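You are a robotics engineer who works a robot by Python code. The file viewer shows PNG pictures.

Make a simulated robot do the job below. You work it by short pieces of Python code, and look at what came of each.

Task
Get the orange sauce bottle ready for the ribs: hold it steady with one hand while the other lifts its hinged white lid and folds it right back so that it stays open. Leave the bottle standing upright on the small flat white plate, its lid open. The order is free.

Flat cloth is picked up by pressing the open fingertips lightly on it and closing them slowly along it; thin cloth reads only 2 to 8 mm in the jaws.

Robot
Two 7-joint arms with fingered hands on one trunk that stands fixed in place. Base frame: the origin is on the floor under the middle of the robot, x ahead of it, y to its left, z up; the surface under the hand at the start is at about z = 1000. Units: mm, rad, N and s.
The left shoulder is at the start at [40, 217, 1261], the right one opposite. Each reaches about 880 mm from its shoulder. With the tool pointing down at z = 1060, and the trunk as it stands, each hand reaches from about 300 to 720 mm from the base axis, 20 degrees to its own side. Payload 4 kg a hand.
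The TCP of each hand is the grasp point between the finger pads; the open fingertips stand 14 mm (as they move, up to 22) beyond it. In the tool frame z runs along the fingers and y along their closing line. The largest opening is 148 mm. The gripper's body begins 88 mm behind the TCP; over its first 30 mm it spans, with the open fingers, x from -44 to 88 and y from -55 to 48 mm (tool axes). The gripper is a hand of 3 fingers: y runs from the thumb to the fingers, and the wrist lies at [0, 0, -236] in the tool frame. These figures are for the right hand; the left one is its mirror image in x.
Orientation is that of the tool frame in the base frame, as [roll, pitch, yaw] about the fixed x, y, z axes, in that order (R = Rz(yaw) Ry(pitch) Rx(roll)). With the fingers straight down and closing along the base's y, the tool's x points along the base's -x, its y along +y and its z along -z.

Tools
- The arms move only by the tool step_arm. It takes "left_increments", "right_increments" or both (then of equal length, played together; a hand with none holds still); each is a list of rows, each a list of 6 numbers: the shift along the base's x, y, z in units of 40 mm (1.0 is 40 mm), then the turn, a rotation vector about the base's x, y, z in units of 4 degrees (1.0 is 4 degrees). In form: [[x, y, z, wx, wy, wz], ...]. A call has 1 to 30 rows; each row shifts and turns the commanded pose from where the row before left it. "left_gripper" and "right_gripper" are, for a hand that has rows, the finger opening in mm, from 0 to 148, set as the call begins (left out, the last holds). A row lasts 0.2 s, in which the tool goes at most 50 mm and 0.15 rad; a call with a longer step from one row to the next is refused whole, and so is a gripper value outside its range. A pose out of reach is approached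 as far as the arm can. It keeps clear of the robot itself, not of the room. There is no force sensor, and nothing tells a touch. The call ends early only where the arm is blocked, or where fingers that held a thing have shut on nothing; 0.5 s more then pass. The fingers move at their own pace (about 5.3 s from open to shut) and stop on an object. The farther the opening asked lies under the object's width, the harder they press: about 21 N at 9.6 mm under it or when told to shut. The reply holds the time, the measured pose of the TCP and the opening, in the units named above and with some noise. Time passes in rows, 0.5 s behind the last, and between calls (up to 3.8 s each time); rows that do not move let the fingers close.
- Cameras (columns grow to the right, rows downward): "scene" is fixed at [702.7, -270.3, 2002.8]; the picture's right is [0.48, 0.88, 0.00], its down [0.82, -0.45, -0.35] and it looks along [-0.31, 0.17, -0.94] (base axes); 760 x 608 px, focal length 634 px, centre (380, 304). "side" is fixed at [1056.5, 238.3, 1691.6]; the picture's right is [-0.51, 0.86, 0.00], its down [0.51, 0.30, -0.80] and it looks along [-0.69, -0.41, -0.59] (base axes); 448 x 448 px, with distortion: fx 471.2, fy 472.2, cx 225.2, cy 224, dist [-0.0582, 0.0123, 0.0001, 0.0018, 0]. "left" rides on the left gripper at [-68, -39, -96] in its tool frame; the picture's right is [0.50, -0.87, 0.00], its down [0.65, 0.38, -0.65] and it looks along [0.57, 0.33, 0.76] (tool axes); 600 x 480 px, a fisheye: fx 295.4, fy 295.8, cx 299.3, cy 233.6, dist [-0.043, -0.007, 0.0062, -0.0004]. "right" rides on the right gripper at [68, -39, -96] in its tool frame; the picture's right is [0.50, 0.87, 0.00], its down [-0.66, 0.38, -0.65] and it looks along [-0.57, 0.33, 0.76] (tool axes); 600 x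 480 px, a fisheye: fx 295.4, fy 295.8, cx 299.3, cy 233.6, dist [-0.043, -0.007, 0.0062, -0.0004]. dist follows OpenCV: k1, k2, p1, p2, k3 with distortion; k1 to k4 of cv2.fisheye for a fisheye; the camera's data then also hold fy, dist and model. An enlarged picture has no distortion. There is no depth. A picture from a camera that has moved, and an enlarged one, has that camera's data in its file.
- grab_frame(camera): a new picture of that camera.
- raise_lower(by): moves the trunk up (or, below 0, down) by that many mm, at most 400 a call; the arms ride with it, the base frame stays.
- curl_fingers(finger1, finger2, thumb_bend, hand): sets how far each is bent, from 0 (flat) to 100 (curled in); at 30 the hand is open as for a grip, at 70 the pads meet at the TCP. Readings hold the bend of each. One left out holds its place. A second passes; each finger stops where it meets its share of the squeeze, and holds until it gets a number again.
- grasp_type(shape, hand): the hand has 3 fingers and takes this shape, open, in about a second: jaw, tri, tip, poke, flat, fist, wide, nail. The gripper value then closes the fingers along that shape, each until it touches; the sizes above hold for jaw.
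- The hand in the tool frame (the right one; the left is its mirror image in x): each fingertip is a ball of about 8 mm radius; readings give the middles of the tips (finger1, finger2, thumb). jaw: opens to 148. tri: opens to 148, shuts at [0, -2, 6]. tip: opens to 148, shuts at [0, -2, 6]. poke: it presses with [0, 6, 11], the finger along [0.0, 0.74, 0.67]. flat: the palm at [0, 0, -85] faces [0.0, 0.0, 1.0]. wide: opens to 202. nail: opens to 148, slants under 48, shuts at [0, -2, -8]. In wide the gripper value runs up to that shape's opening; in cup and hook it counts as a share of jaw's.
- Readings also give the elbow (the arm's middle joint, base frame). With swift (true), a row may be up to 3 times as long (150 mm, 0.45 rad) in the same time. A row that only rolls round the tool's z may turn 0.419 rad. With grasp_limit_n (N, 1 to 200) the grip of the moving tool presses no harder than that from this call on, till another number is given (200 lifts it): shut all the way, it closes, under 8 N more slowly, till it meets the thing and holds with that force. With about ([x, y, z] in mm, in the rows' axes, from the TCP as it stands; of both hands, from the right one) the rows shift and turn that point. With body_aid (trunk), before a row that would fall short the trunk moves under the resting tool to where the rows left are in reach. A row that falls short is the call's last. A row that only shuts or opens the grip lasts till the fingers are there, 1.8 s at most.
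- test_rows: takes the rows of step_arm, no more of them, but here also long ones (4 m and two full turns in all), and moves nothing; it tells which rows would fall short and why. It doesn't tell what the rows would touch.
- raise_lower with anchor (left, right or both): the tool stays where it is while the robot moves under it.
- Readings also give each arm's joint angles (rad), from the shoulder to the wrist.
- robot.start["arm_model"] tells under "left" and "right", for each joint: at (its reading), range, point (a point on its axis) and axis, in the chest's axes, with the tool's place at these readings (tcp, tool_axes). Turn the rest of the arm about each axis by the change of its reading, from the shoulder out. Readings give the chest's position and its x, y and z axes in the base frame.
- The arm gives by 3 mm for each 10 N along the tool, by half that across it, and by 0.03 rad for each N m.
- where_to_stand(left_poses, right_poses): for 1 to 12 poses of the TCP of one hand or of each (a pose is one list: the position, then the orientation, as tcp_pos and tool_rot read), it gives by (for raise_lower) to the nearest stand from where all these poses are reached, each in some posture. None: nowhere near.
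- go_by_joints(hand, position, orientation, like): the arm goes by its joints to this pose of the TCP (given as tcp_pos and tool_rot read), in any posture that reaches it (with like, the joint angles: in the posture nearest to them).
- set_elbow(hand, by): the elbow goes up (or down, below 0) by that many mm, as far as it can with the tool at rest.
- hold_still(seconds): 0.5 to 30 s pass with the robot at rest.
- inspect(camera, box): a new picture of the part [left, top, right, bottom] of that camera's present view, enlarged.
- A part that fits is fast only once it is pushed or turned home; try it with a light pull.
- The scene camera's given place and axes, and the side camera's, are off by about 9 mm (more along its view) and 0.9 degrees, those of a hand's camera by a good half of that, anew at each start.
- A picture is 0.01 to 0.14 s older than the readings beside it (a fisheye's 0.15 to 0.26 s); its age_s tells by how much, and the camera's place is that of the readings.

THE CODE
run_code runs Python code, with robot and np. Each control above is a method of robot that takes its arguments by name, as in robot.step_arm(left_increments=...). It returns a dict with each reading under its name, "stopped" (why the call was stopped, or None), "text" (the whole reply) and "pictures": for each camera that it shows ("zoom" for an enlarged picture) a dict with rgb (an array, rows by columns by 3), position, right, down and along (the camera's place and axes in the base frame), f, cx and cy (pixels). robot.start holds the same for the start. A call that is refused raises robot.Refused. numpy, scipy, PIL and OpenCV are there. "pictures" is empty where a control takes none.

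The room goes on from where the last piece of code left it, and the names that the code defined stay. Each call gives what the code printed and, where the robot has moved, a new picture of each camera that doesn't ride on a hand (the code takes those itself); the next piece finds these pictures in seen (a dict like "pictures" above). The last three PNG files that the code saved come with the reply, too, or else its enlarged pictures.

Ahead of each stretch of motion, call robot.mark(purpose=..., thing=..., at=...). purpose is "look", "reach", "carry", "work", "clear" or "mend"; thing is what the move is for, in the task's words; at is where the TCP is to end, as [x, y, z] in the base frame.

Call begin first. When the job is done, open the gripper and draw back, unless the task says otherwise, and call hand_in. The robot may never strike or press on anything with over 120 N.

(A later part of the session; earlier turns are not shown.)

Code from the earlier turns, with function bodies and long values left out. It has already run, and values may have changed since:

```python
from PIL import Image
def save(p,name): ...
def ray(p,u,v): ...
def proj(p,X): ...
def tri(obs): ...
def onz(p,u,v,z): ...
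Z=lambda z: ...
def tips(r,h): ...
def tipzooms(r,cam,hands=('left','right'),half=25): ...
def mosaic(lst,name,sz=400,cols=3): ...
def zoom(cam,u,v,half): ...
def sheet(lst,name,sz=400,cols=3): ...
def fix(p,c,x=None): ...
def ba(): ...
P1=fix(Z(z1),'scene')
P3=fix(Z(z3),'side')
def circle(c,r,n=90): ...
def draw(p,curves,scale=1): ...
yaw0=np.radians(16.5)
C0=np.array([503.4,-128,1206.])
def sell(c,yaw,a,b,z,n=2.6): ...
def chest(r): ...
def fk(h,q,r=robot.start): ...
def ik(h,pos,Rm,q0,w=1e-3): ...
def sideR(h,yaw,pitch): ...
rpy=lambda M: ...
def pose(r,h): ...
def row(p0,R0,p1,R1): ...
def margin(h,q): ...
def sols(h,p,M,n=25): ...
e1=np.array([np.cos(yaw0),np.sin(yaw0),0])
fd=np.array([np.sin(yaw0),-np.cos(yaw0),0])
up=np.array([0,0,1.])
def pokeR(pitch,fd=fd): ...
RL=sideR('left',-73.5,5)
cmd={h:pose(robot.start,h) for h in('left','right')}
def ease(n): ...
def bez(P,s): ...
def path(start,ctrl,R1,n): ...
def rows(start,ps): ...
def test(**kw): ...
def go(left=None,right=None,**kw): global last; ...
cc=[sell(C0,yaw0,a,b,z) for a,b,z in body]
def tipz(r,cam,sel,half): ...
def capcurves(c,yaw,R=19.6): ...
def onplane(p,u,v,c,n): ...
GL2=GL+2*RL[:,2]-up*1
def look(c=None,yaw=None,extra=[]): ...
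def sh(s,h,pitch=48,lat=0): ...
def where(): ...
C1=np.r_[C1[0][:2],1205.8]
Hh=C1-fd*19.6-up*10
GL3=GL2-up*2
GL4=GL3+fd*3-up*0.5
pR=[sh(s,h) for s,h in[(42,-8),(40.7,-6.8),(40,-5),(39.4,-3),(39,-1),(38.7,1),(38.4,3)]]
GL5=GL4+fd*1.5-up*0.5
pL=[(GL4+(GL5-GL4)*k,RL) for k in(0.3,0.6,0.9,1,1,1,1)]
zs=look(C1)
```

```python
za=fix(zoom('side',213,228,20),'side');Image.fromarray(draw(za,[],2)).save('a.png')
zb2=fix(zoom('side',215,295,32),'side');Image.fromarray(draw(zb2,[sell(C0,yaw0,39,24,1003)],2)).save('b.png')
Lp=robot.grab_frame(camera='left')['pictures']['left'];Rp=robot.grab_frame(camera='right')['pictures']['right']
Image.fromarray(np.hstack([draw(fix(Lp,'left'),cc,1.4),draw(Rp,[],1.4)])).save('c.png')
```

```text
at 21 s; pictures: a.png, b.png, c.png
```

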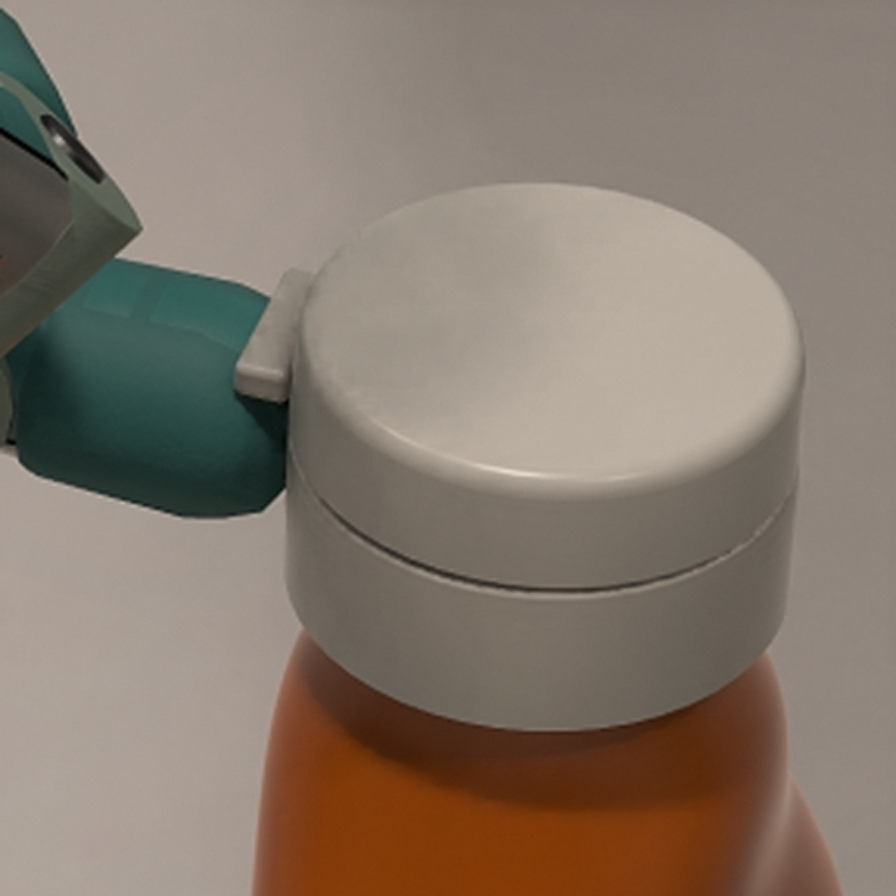

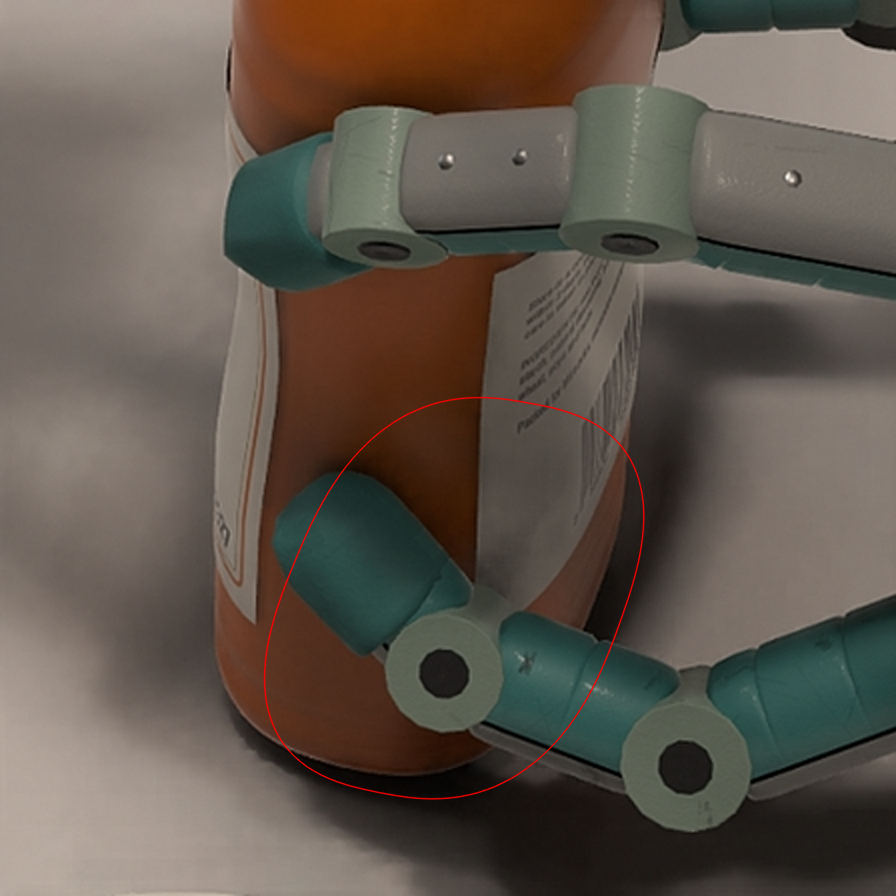

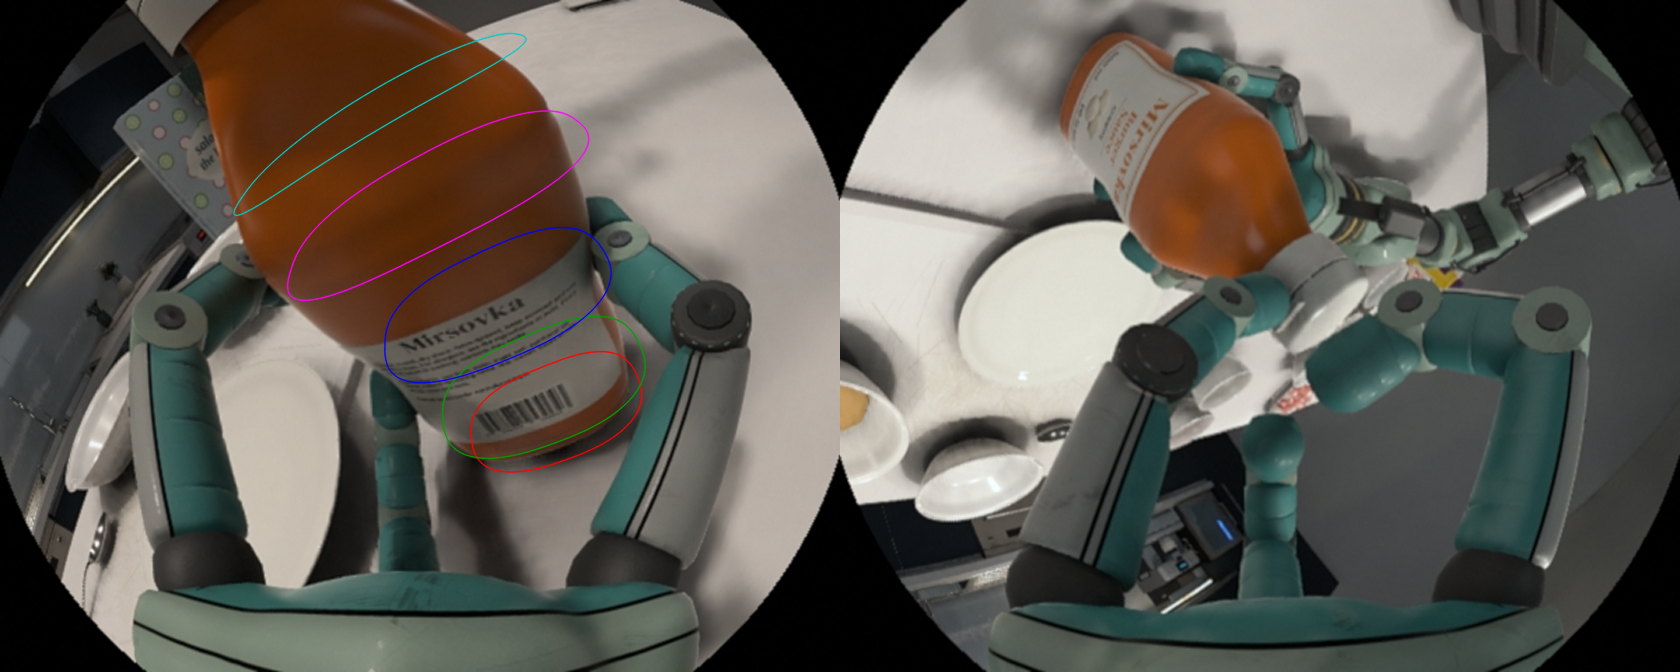

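```python
pR=[sh(s,h) for s,h in[(38.4,4),(38.4,5),(38.4,6),(38.4,7)]]
GL6=GL5-up*3
pL=[(GL5+(GL6-GL5)*k,RL) for k in(0.3,0.6,0.9,1)]
robot.mark(purpose='work',thing='hinged white lid of the orange sauce bottle',at=[float(a) for a in pR[-1][0]])
r=go(left=pL,right=pR)
where();zs=look(C1);save(zoom('side',225,275,65),'c.png')
```

```text
t: 22.3
left_tcp_pos: [521.5, -126.9, 1080.6]
left_tool_rot: [-3.099, 1.489, 1.896]
left_opening: 78.6
left_shape: jaw
left_bend: [54.0, 56.0, 45.0]
left_fingertips: [[-29.6, 26.3, 4.5], [25.4, 25.8, 3.6], [-0.3, -59.9, 4.9]]
left_joint angles: [1.166, 0.48, -1.517, 1.78, -2.449, 0.031, -1.087]
left_elbow: [351.8, 361.7, 1128.6]
right_tcp_pos: [509.6, -148.8, 1207.6]
right_tool_rot: [2.405, -0.002, -2.855]
right_opening: 0.0
right_shape: poke
right_bend: [78.0, 78.0, 90.0]
right_fingertips: [[17.5, 8.7, -32.7], [-15.4, 9.3, -32.9], [0.3, 1.1, 4.7]]
right_joint angles: [-1.021, 2.452, 1.011, 1.412, -0.852, 1.541, 1.267]
right_elbow: [301.9, -430.3, 1401.5]
left joints allow a turn about the tool's z of: [2.269, -5.76]
right joints allow a turn about the tool's z of: [1.92, -4.363]
trunk travel left (down, up): [-431.0, 75.0]
chest position: [5.3, -0.6, 1260.2]
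chest axes: [[1.0, -0.0001, -0.004], [0.0001, 1.0, 0.0007], [0.004, -0.0007, 1.0]]
left err [-2.64  0.69  5.19] [-0.36  0.1  -0.3 ]
right err [-1.81  2.33  1.64] [ 0.16  0.17 -0.08]
tip s,h,lat [38.8   9.06  0.16]
at 22 s; pictures: scene, side, a.png, b.png, c.png
```

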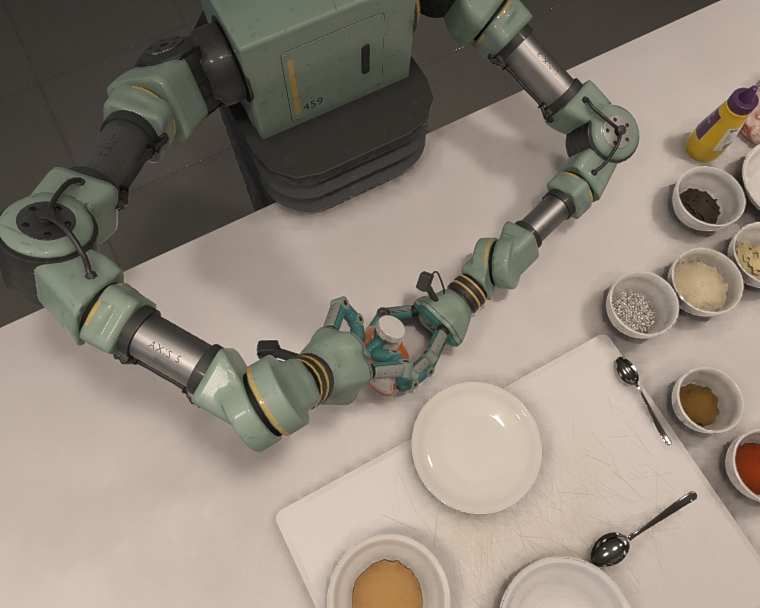

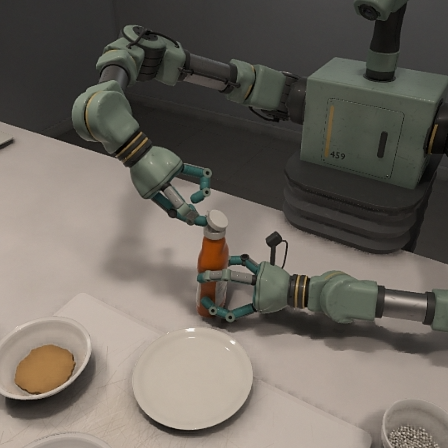

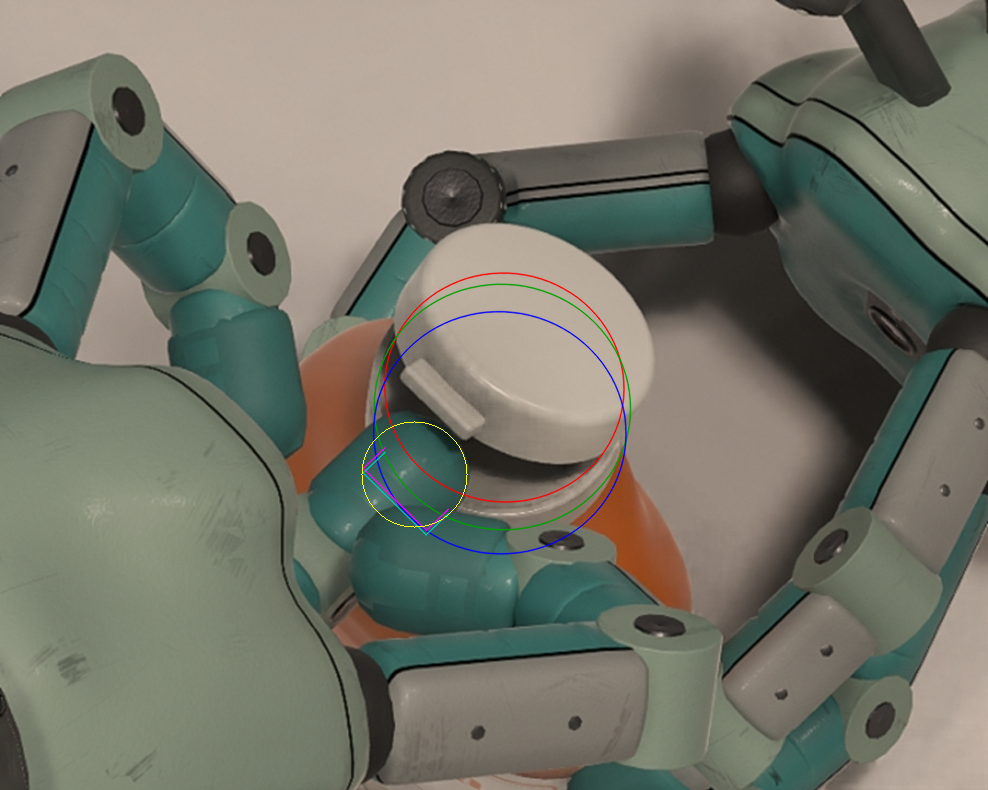

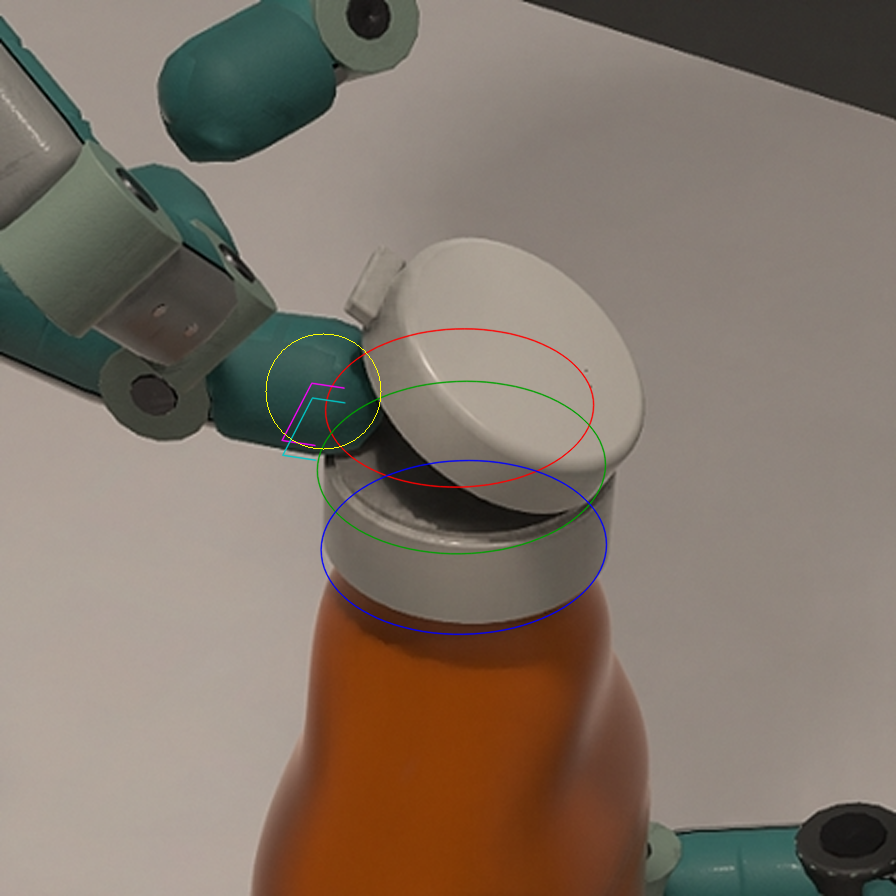

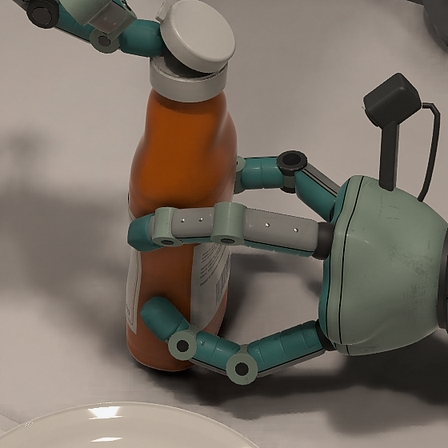

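```python
TIP=np.array(last['right_fingertips'][2]);offR=pose(last,'right')[0]-cmd['right'][0]
Hh=Hh-fd*0.8+up*1;where()
pR=[]
for t in ease(16):
    a=np.radians(12+(130-12)*t);rad=np.interp(np.degrees(a),[12,35,70,130],[40.3,38.5,31,28])
    pR.append(sh(rad*np.cos(a),rad*np.sin(a),48+14*t))
print(test(right=pR+[sh(-26,12,64)]))
```

```text
tip s,h,lat [39.6   8.06  0.16]
every row is in reach
right fingertips at the last pose, as now bent (base frame): [[476.0, -97.0, 1246.0], [508.0, -86.0, 1246.0], [490.0, -83.0, 1209.0]]
at 22 s; pictures: scene, side
```

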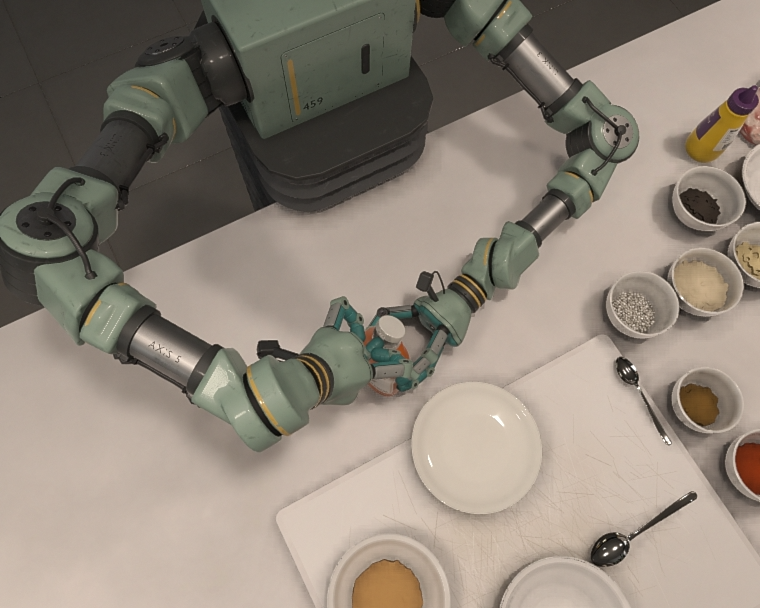

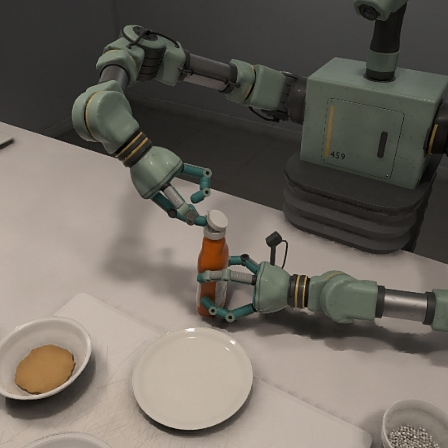

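```python
pR=[]
for t in ease(15):
    a=np.radians(12+(122-12)*t);rad=np.interp(np.degrees(a),[12,35,70,130],[40.3,38.5,31,28])
    pR.append(sh(rad*np.cos(a),rad*np.sin(a),48+13*t))
robot.mark(purpose='work',thing='hinged white lid of the orange sauce bottle',at=[float(a) for a in pR[-1][0]])
r=go(right=pR)
where();zs=look(C1);save(zoom('side',225,255,65),'c.png')
```

```text
t: 25.8
left_tcp_pos: [521.7, -126.8, 1080.3]
left_tool_rot: [-3.087, 1.488, 1.908]
left_opening: 78.5
left_shape: jaw
left_bend: [53.0, 56.0, 44.0]
left_fingertips: [[-29.9, 26.0, 5.6], [25.4, 25.8, 3.6], [-0.3, -59.9, 4.9]]
left_joint angles: [1.164, 0.48, -1.515, 1.778, -2.449, 0.031, -1.087]
left_elbow: [351.8, 361.7, 1128.6]
right_tcp_pos: [492.0, -97.8, 1224.0]
right_tool_rot: [2.636, 0.002, -2.855]
right_opening: 0.0
right_shape: poke
right_bend: [78.0, 78.0, 90.0]
right_fingertips: [[17.5, 8.7, -32.7], [-15.4, 9.3, -32.9], [0.2, -0.2, 6.2]]
right_joint angles: [-1.005, 2.552, 1.201, 1.527, -1.127, 1.546, 1.614]
right_elbow: [315.3, -398.5, 1419.3]
right joints allow a turn about the tool's z of: [1.396, -4.538]
trunk travel left (down, up): [-431.0, 75.0]
chest position: [5.2, -0.4, 1260.3]
chest axes: [[1.0, 0.0, -0.004], [0.0, 1.0, 0.0006], [0.004, -0.0006, 1.0]]
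left err [-2.44  0.79  4.89] [-0.33  0.17 -0.3 ]
right err [-3.53  0.27  1.18] [ 0.   -0.12 -0.08]
tip s,h,lat [-13.15  21.68  -2.12]
at 26 s; pictures: scene, side, a.png, b.png, c.png
```

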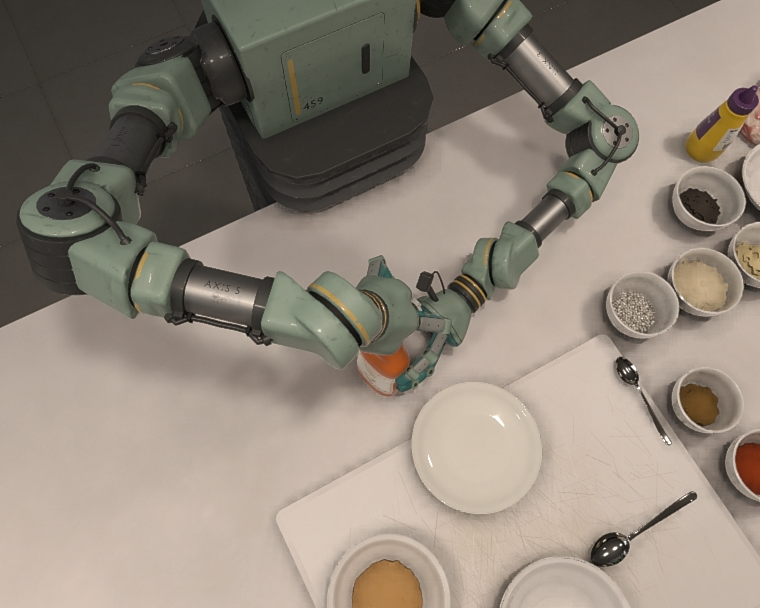

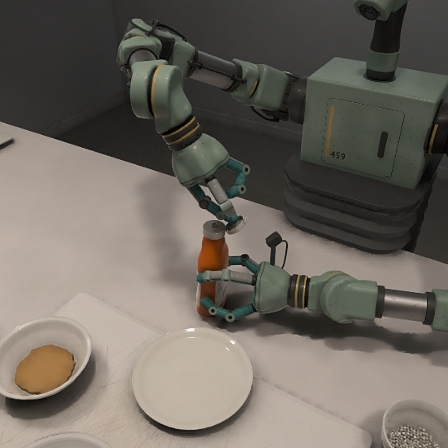

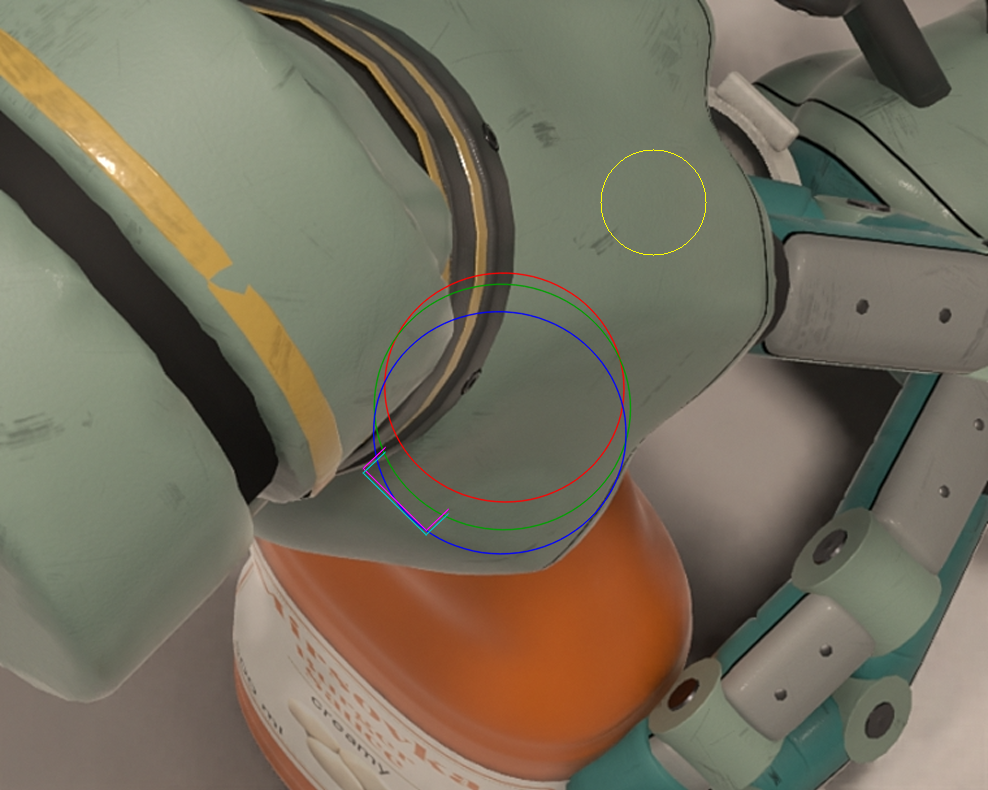

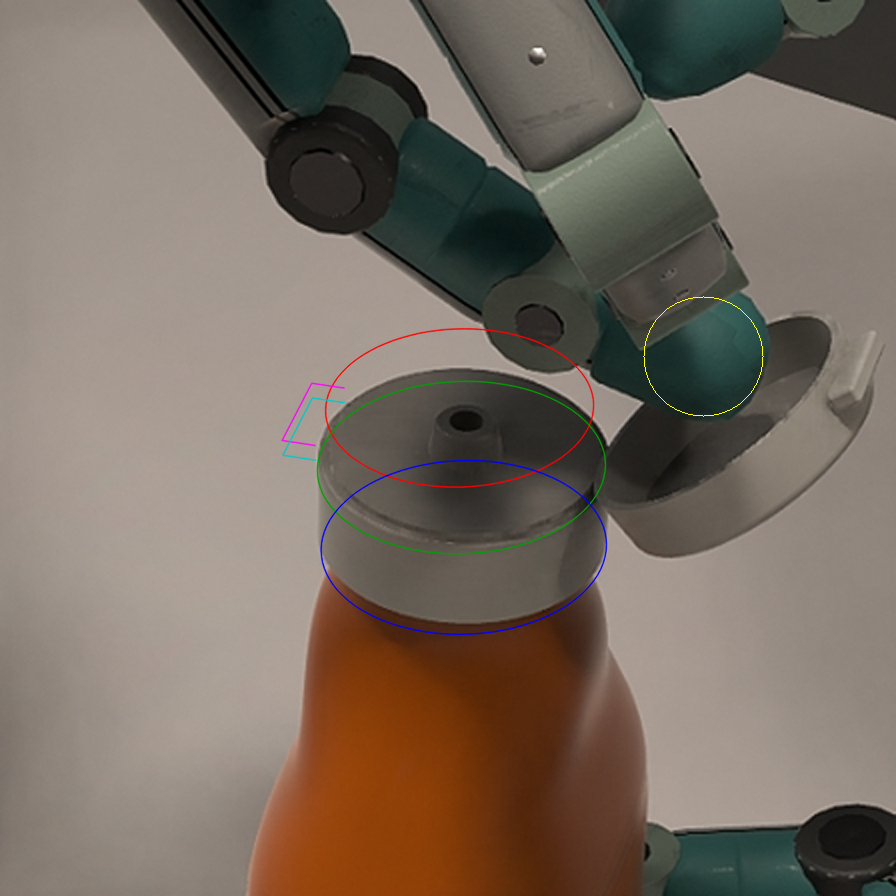

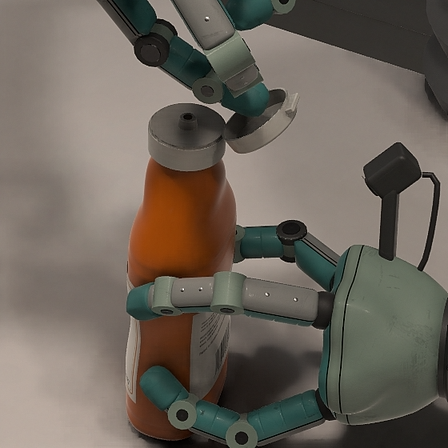

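```python
X,e=tri([(zs[0],799/1.3,130/1.3),(zs[1],851/2,392/2)]);d=X-Hh;print(X,e,d@fd,d[2],d@e1,np.degrees(np.arctan2(d[2],d@fd)),np.hypot(d[2],d@fd))
def lidcurves(H,ang,fd=fd,e1=e1,up=up):
    a=np.radians(ang);u=fd*np.cos(a)+up*np.sin(a);n=-fd*np.sin(a)+up*np.cos(a);t=np.linspace(0,2*np.pi,80)[:,None]
    return [H+u*19.6*(1+np.cos(t))+e1*19.6*np.sin(t),np.array([H+u*b+e1*a_+n*2.5 for a_,b in[(-6.8,38),(-6.8,42.8),(6.8,42.8),(6.8,38)]])]
Image.fromarray(draw(zs[1],lidcurves(Hh,140)+lidcurves(Hh,150),2)).save('a.png')
```

```text
[ 492.59  -71.42 1222.6 ] [array([ 0.31, -0.31, -0.16]), array([-0.31,  0.31,  0.16])] -35.44788316687019 25.79982686146559 6.126301149490317 143.95196621627102 43.842713044400895
at 26 s; pictures: a.png
```

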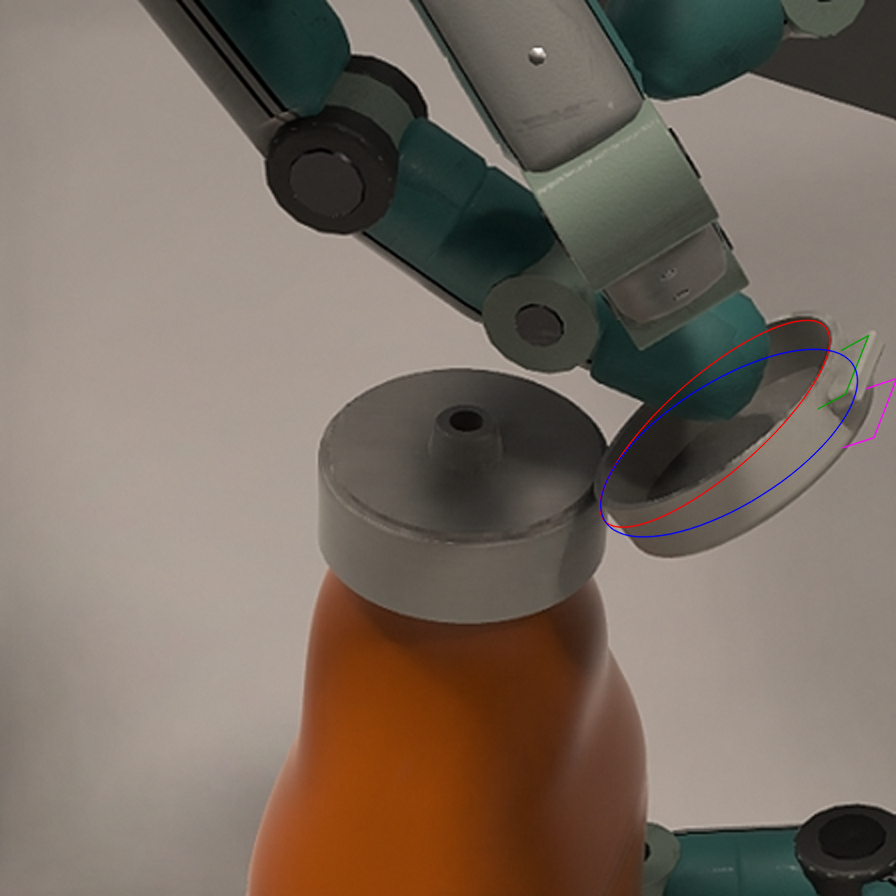

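```python
TIP=np.array(last['right_fingertips'][2]);offR=pose(last,'right')[0]-cmd['right'][0]
pR=[]
for t in ease(7):
    a=np.radians(121.2+(158-121.2)*t);rad=25.4+1.6*t
    pR.append(sh(rad*np.cos(a),rad*np.sin(a),61+2*t,lat=-2.1*(1-t)))
print(test(right=pR))
robot.mark(purpose='work',thing='hinged white lid of the orange sauce bottle',at=[float(a) for a in pR[-1][0]])
r=go(right=pR)
where()
def looklid(angs):
    o=[]
    for cam,half,nm,sc in(('scene',45,'a.png',1.3),('side',38,'b.png',2)):
        u,v=proj(fix(robot.start['pictures'][cam],cam),Hh)[0]
        z=fix(zoom(cam,u,v,half),cam);o.append(z)
        Image.fromarray(draw(z,sum([lidcurves(Hh,a) for a in angs],[]),sc)).save(nm)
    return o
zs=looklid([175]);save(zoom('side',225,275,65),'c.png')
```

```text
every row is in reach
right fingertips at the last pose, as now bent (base frame): [[478.0, -96.0, 1247.0], [510.0, -85.0, 1246.0], [492.0, -82.0, 1208.0]]
t: 27.9
left_tcp_pos: [521.9, -124.5, 1079.0]
left_tool_rot: [-3.112, 1.492, 1.879]
left_opening: 78.1
left_shape: jaw
left_bend: [54.0, 56.0, 44.0]
left_fingertips: [[-29.9, 26.0, 5.6], [25.4, 25.8, 3.6], [-0.3, -59.9, 4.9]]
left_joint angles: [1.169, 0.483, -1.525, 1.777, -2.443, 0.016, -1.082]
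left_elbow: [352.0, 361.2, 1130.2]
right_tcp_pos: [492.2, -82.6, 1216.2]
right_tool_rot: [2.662, 0.002, -2.858]
right_opening: 0.0
right_shape: poke
right_bend: [78.0, 78.0, 92.0]
right_fingertips: [[17.5, 8.7, -32.7], [-15.4, 9.3, -32.9], [-0.3, 2.7, 3.5]]
right_joint angles: [-1.15, 2.552, 1.429, 1.545, -1.344, 1.649, 1.719]
right_elbow: [333.8, -395.4, 1390.0]
right joints allow a turn about the tool's z of: [1.222, -4.712]
trunk travel left (down, up): [-431.0, 75.0]
chest position: [4.4, 1.1, 1260.6]
chest axes: [[1.0, 0.0001, -0.0033], [-0.0001, 1.0, -0.0005], [0.0033, 0.0005, 1.0]]
left err [-2.24  3.09  3.59] [-0.51 -0.01 -0.53]
right err [-1.94  3.29  4.85] [ 0.49  0.02 -0.25]
tip s,h,lat [-28.85  17.54   2.9 ]
at 28 s; pictures: scene, side, a.png, b.png, c.png
```

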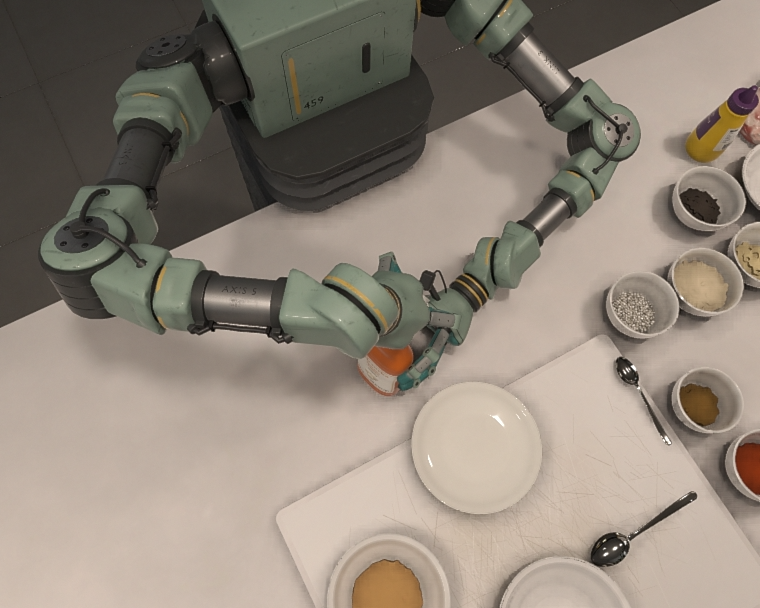

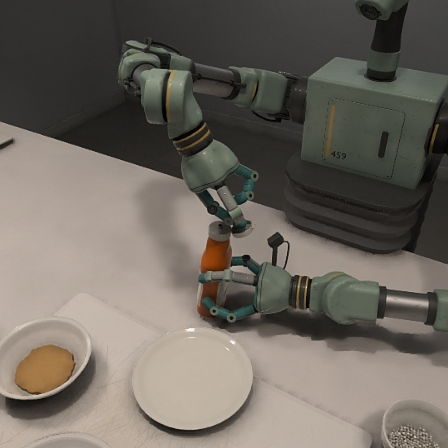

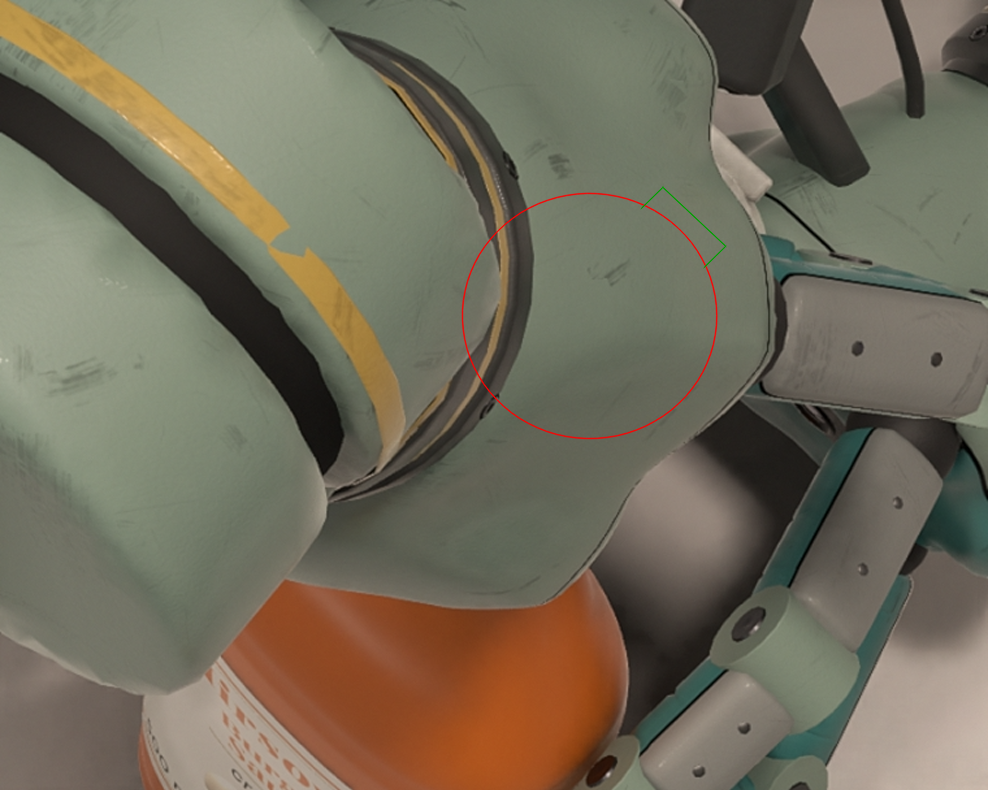

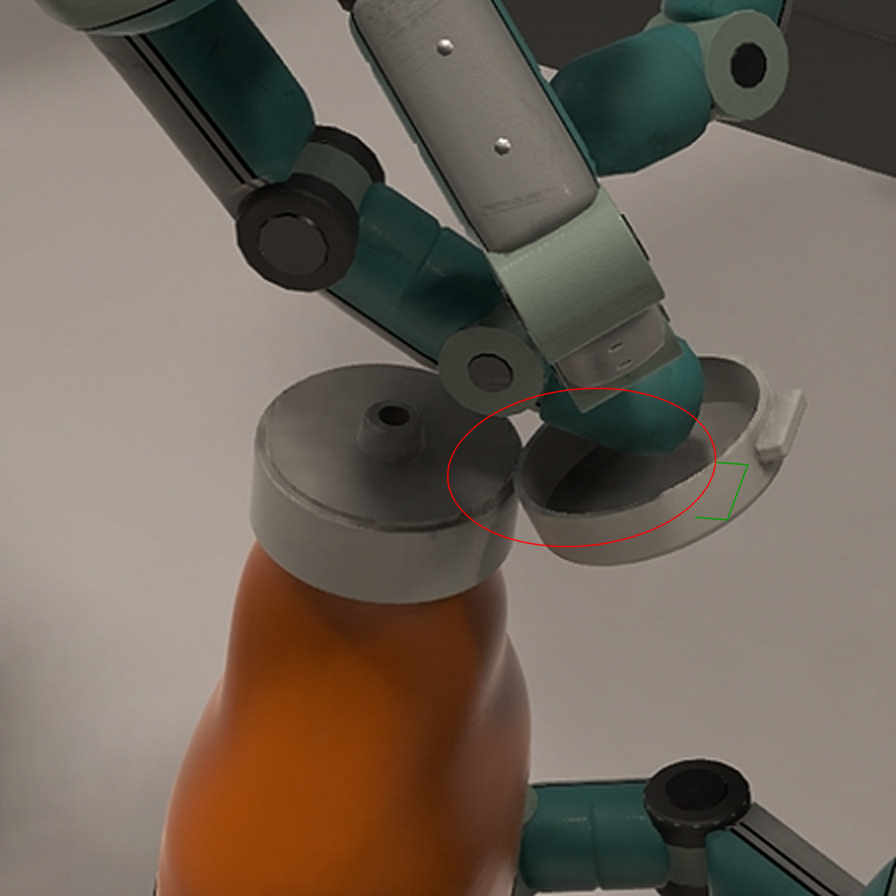

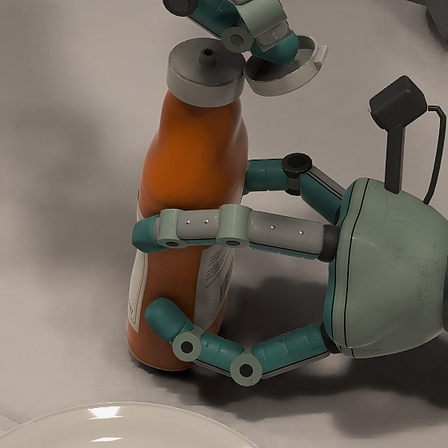

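```python
p0=cmd['right'][0];endR=np.array([480,-330,1320.])
pR=path(cmd['right'],[p0+up*60+fd*35,endR-fd*70,endR],pokeR(62),16)
print(test(right=pR))
robot.mark(purpose='clear',thing='hinged white lid of the orange sauce bottle',at=[float(a) for a in endR])
r=go(right=pR)
zs=looklid([]);zc=fix(zoom('side',225,270,65),'side');Image.fromarray(draw(zc,[],2)).save('c.png')
```

```text
every row is in reach
right fingertips at the last pose, as now bent (base frame): [[464.0, -340.0, 1355.0], [496.0, -330.0, 1355.0], [477.0, -324.0, 1320.0]]
t: 32.0
left_tcp_pos: [522.2, -126.0, 1080.2]
left_tool_rot: [-3.121, 1.483, 1.874]
left_opening: 78.1
left_shape: jaw
left_bend: [53.0, 56.0, 44.0]
left_fingertips: [[-29.9, 26.0, 5.6], [24.4, 26.7, 4.0], [-0.3, -59.9, 4.9]]
left_joint angles: [1.169, 0.482, -1.522, 1.778, -2.447, 0.03, -1.086]
left_elbow: [350.6, 356.1, 1129.1]
right_tcp_pos: [479.2, -328.3, 1321.8]
right_tool_rot: [2.651, -0.004, -2.859]
right_opening: 0.0
right_shape: poke
right_bend: [78.0, 78.0, 90.0]
right_fingertips: [[17.5, 8.7, -32.7], [-15.4, 9.3, -32.9], [-0.4, -0.4, 5.6]]
right_joint angles: [-0.759, 2.34, 0.974, 1.11, -1.463, 2.334, 0.768]
right_elbow: [241.8, -466.1, 1445.0]
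right joints allow a turn about the tool's z of: [2.269, -3.665]
trunk travel left (down, up): [-431.0, 75.0]
chest position: [4.6, -1.5, 1259.6]
chest axes: [[1.0, 0.0, -0.0038], [0.0, 1.0, 0.001], [0.0038, -0.001, 1.0]]
left err [-1.94  1.59  4.79] [-0.    0.11 -0.3 ]
right err [-0.8  1.7  1.8] [ 0.04  0.25 -0.31]
at 32 s; pictures: scene, side, a.png, b.png, c.png
```

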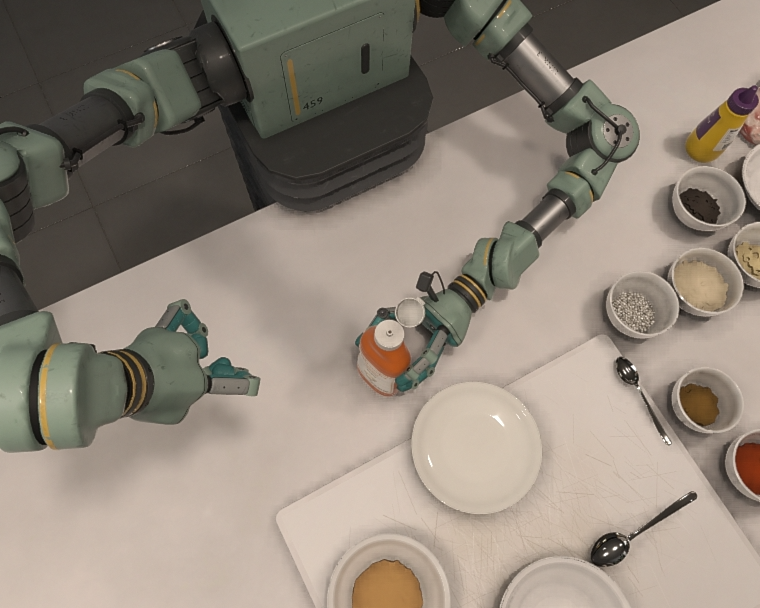

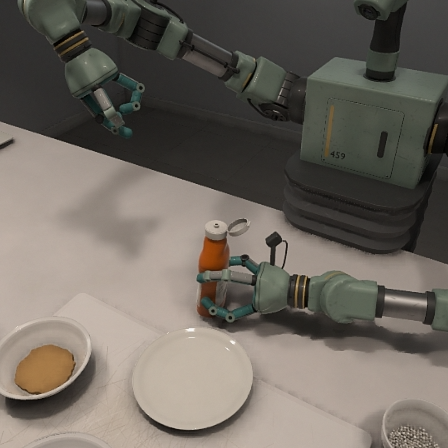

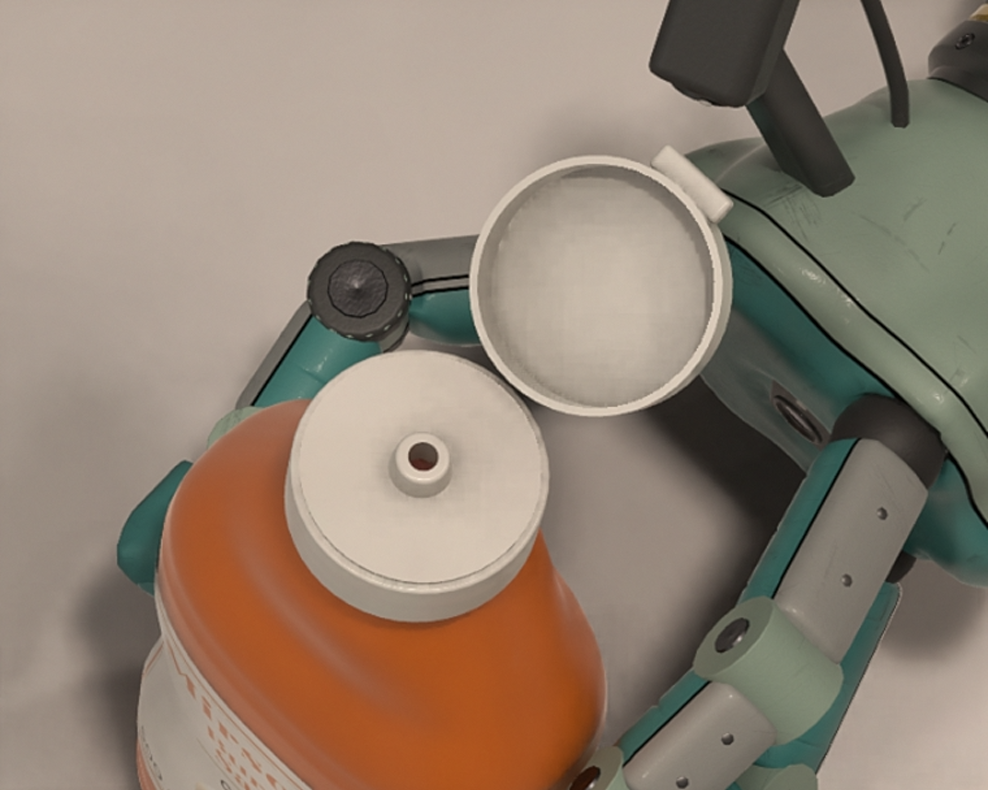

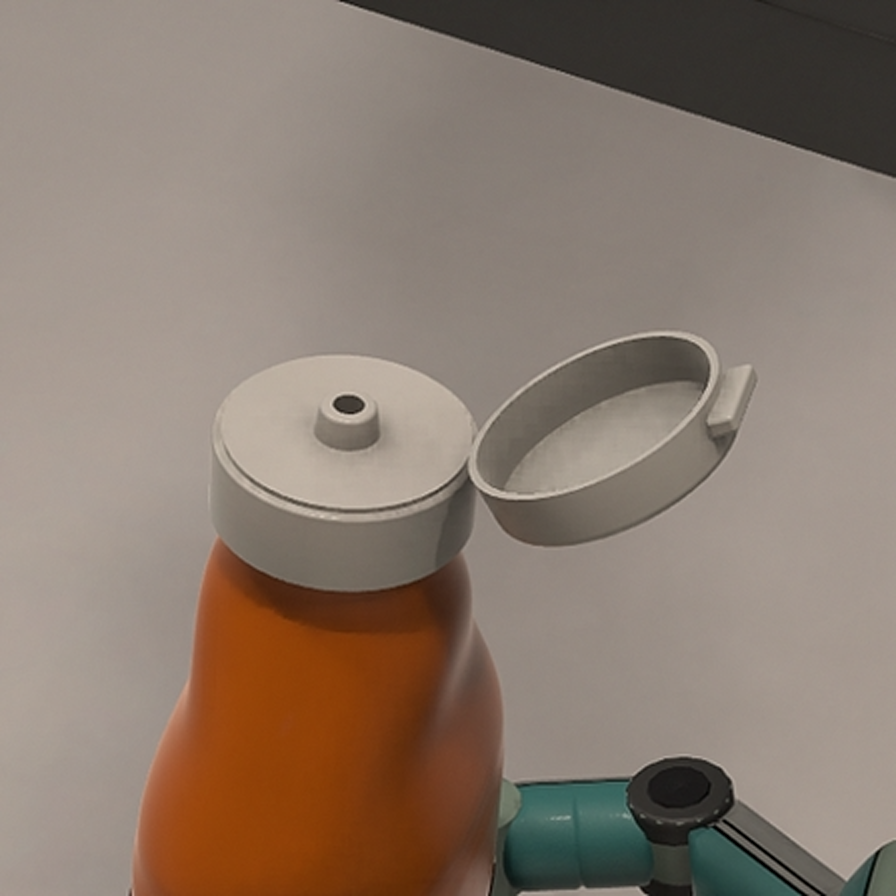

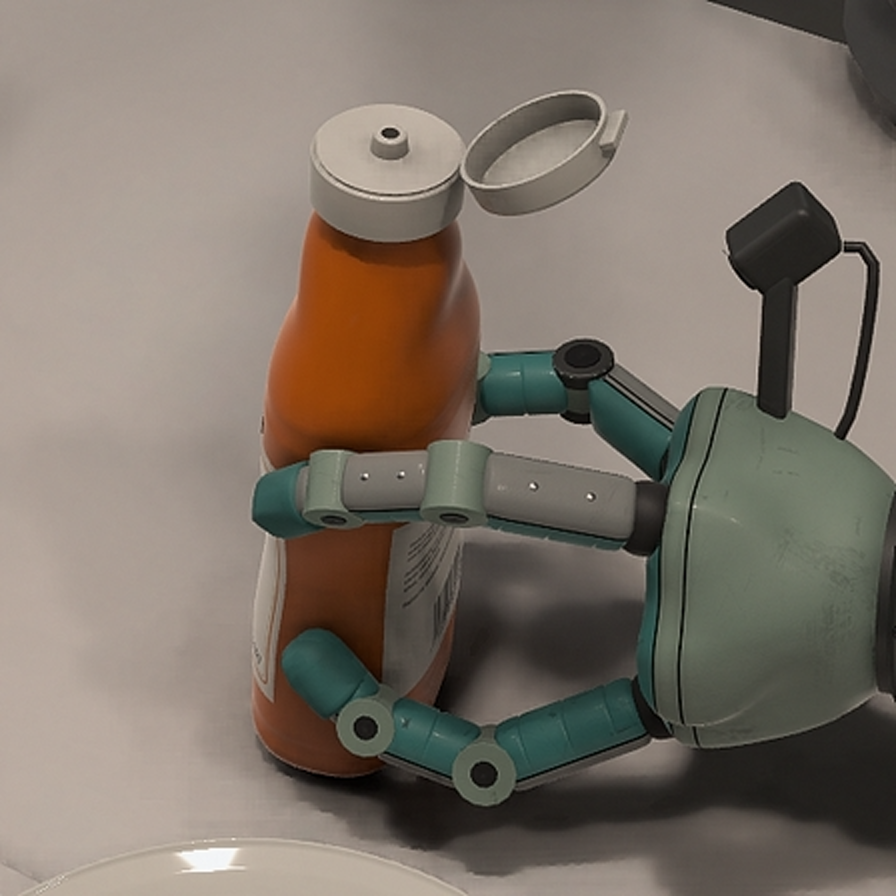

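```python
sp=tri([(zs[0],423/1.3,456/1.3),(zs[1],349/2,404/2)]);print('spout',sp)
zd=fix(Z(robot.inspect(camera='scene',box=[335,305,435,405])),'scene')
lab0=tri([(P1,447,520),(P3,367/2,713/2)]);print('label corner 0',lab0)
save(zd,'a.png')
Rp=robot.grab_frame(camera='right')['pictures']['right'];u,v=proj(fix(Rp,'right'),[503,-130,1080])[0];print(u,v)
ze=fix(zoom('right',u,v,75),'right');save(ze,'b.png')
```

```text
spout (array([ 500.32, -122.66, 1202.54]), [array([-0.01,  0.01,  0.  ]), array([ 0.01, -0.01, -0.  ])])
label corner 0 (array([ 544.38, -129.32, 1029.43]), [array([-0.05,  0.04,  0.01]), array([ 0.05, -0.04, -0.01])])
304.1332698411282 149.48972236451365
at 32 s; pictures: a.png, b.png
```

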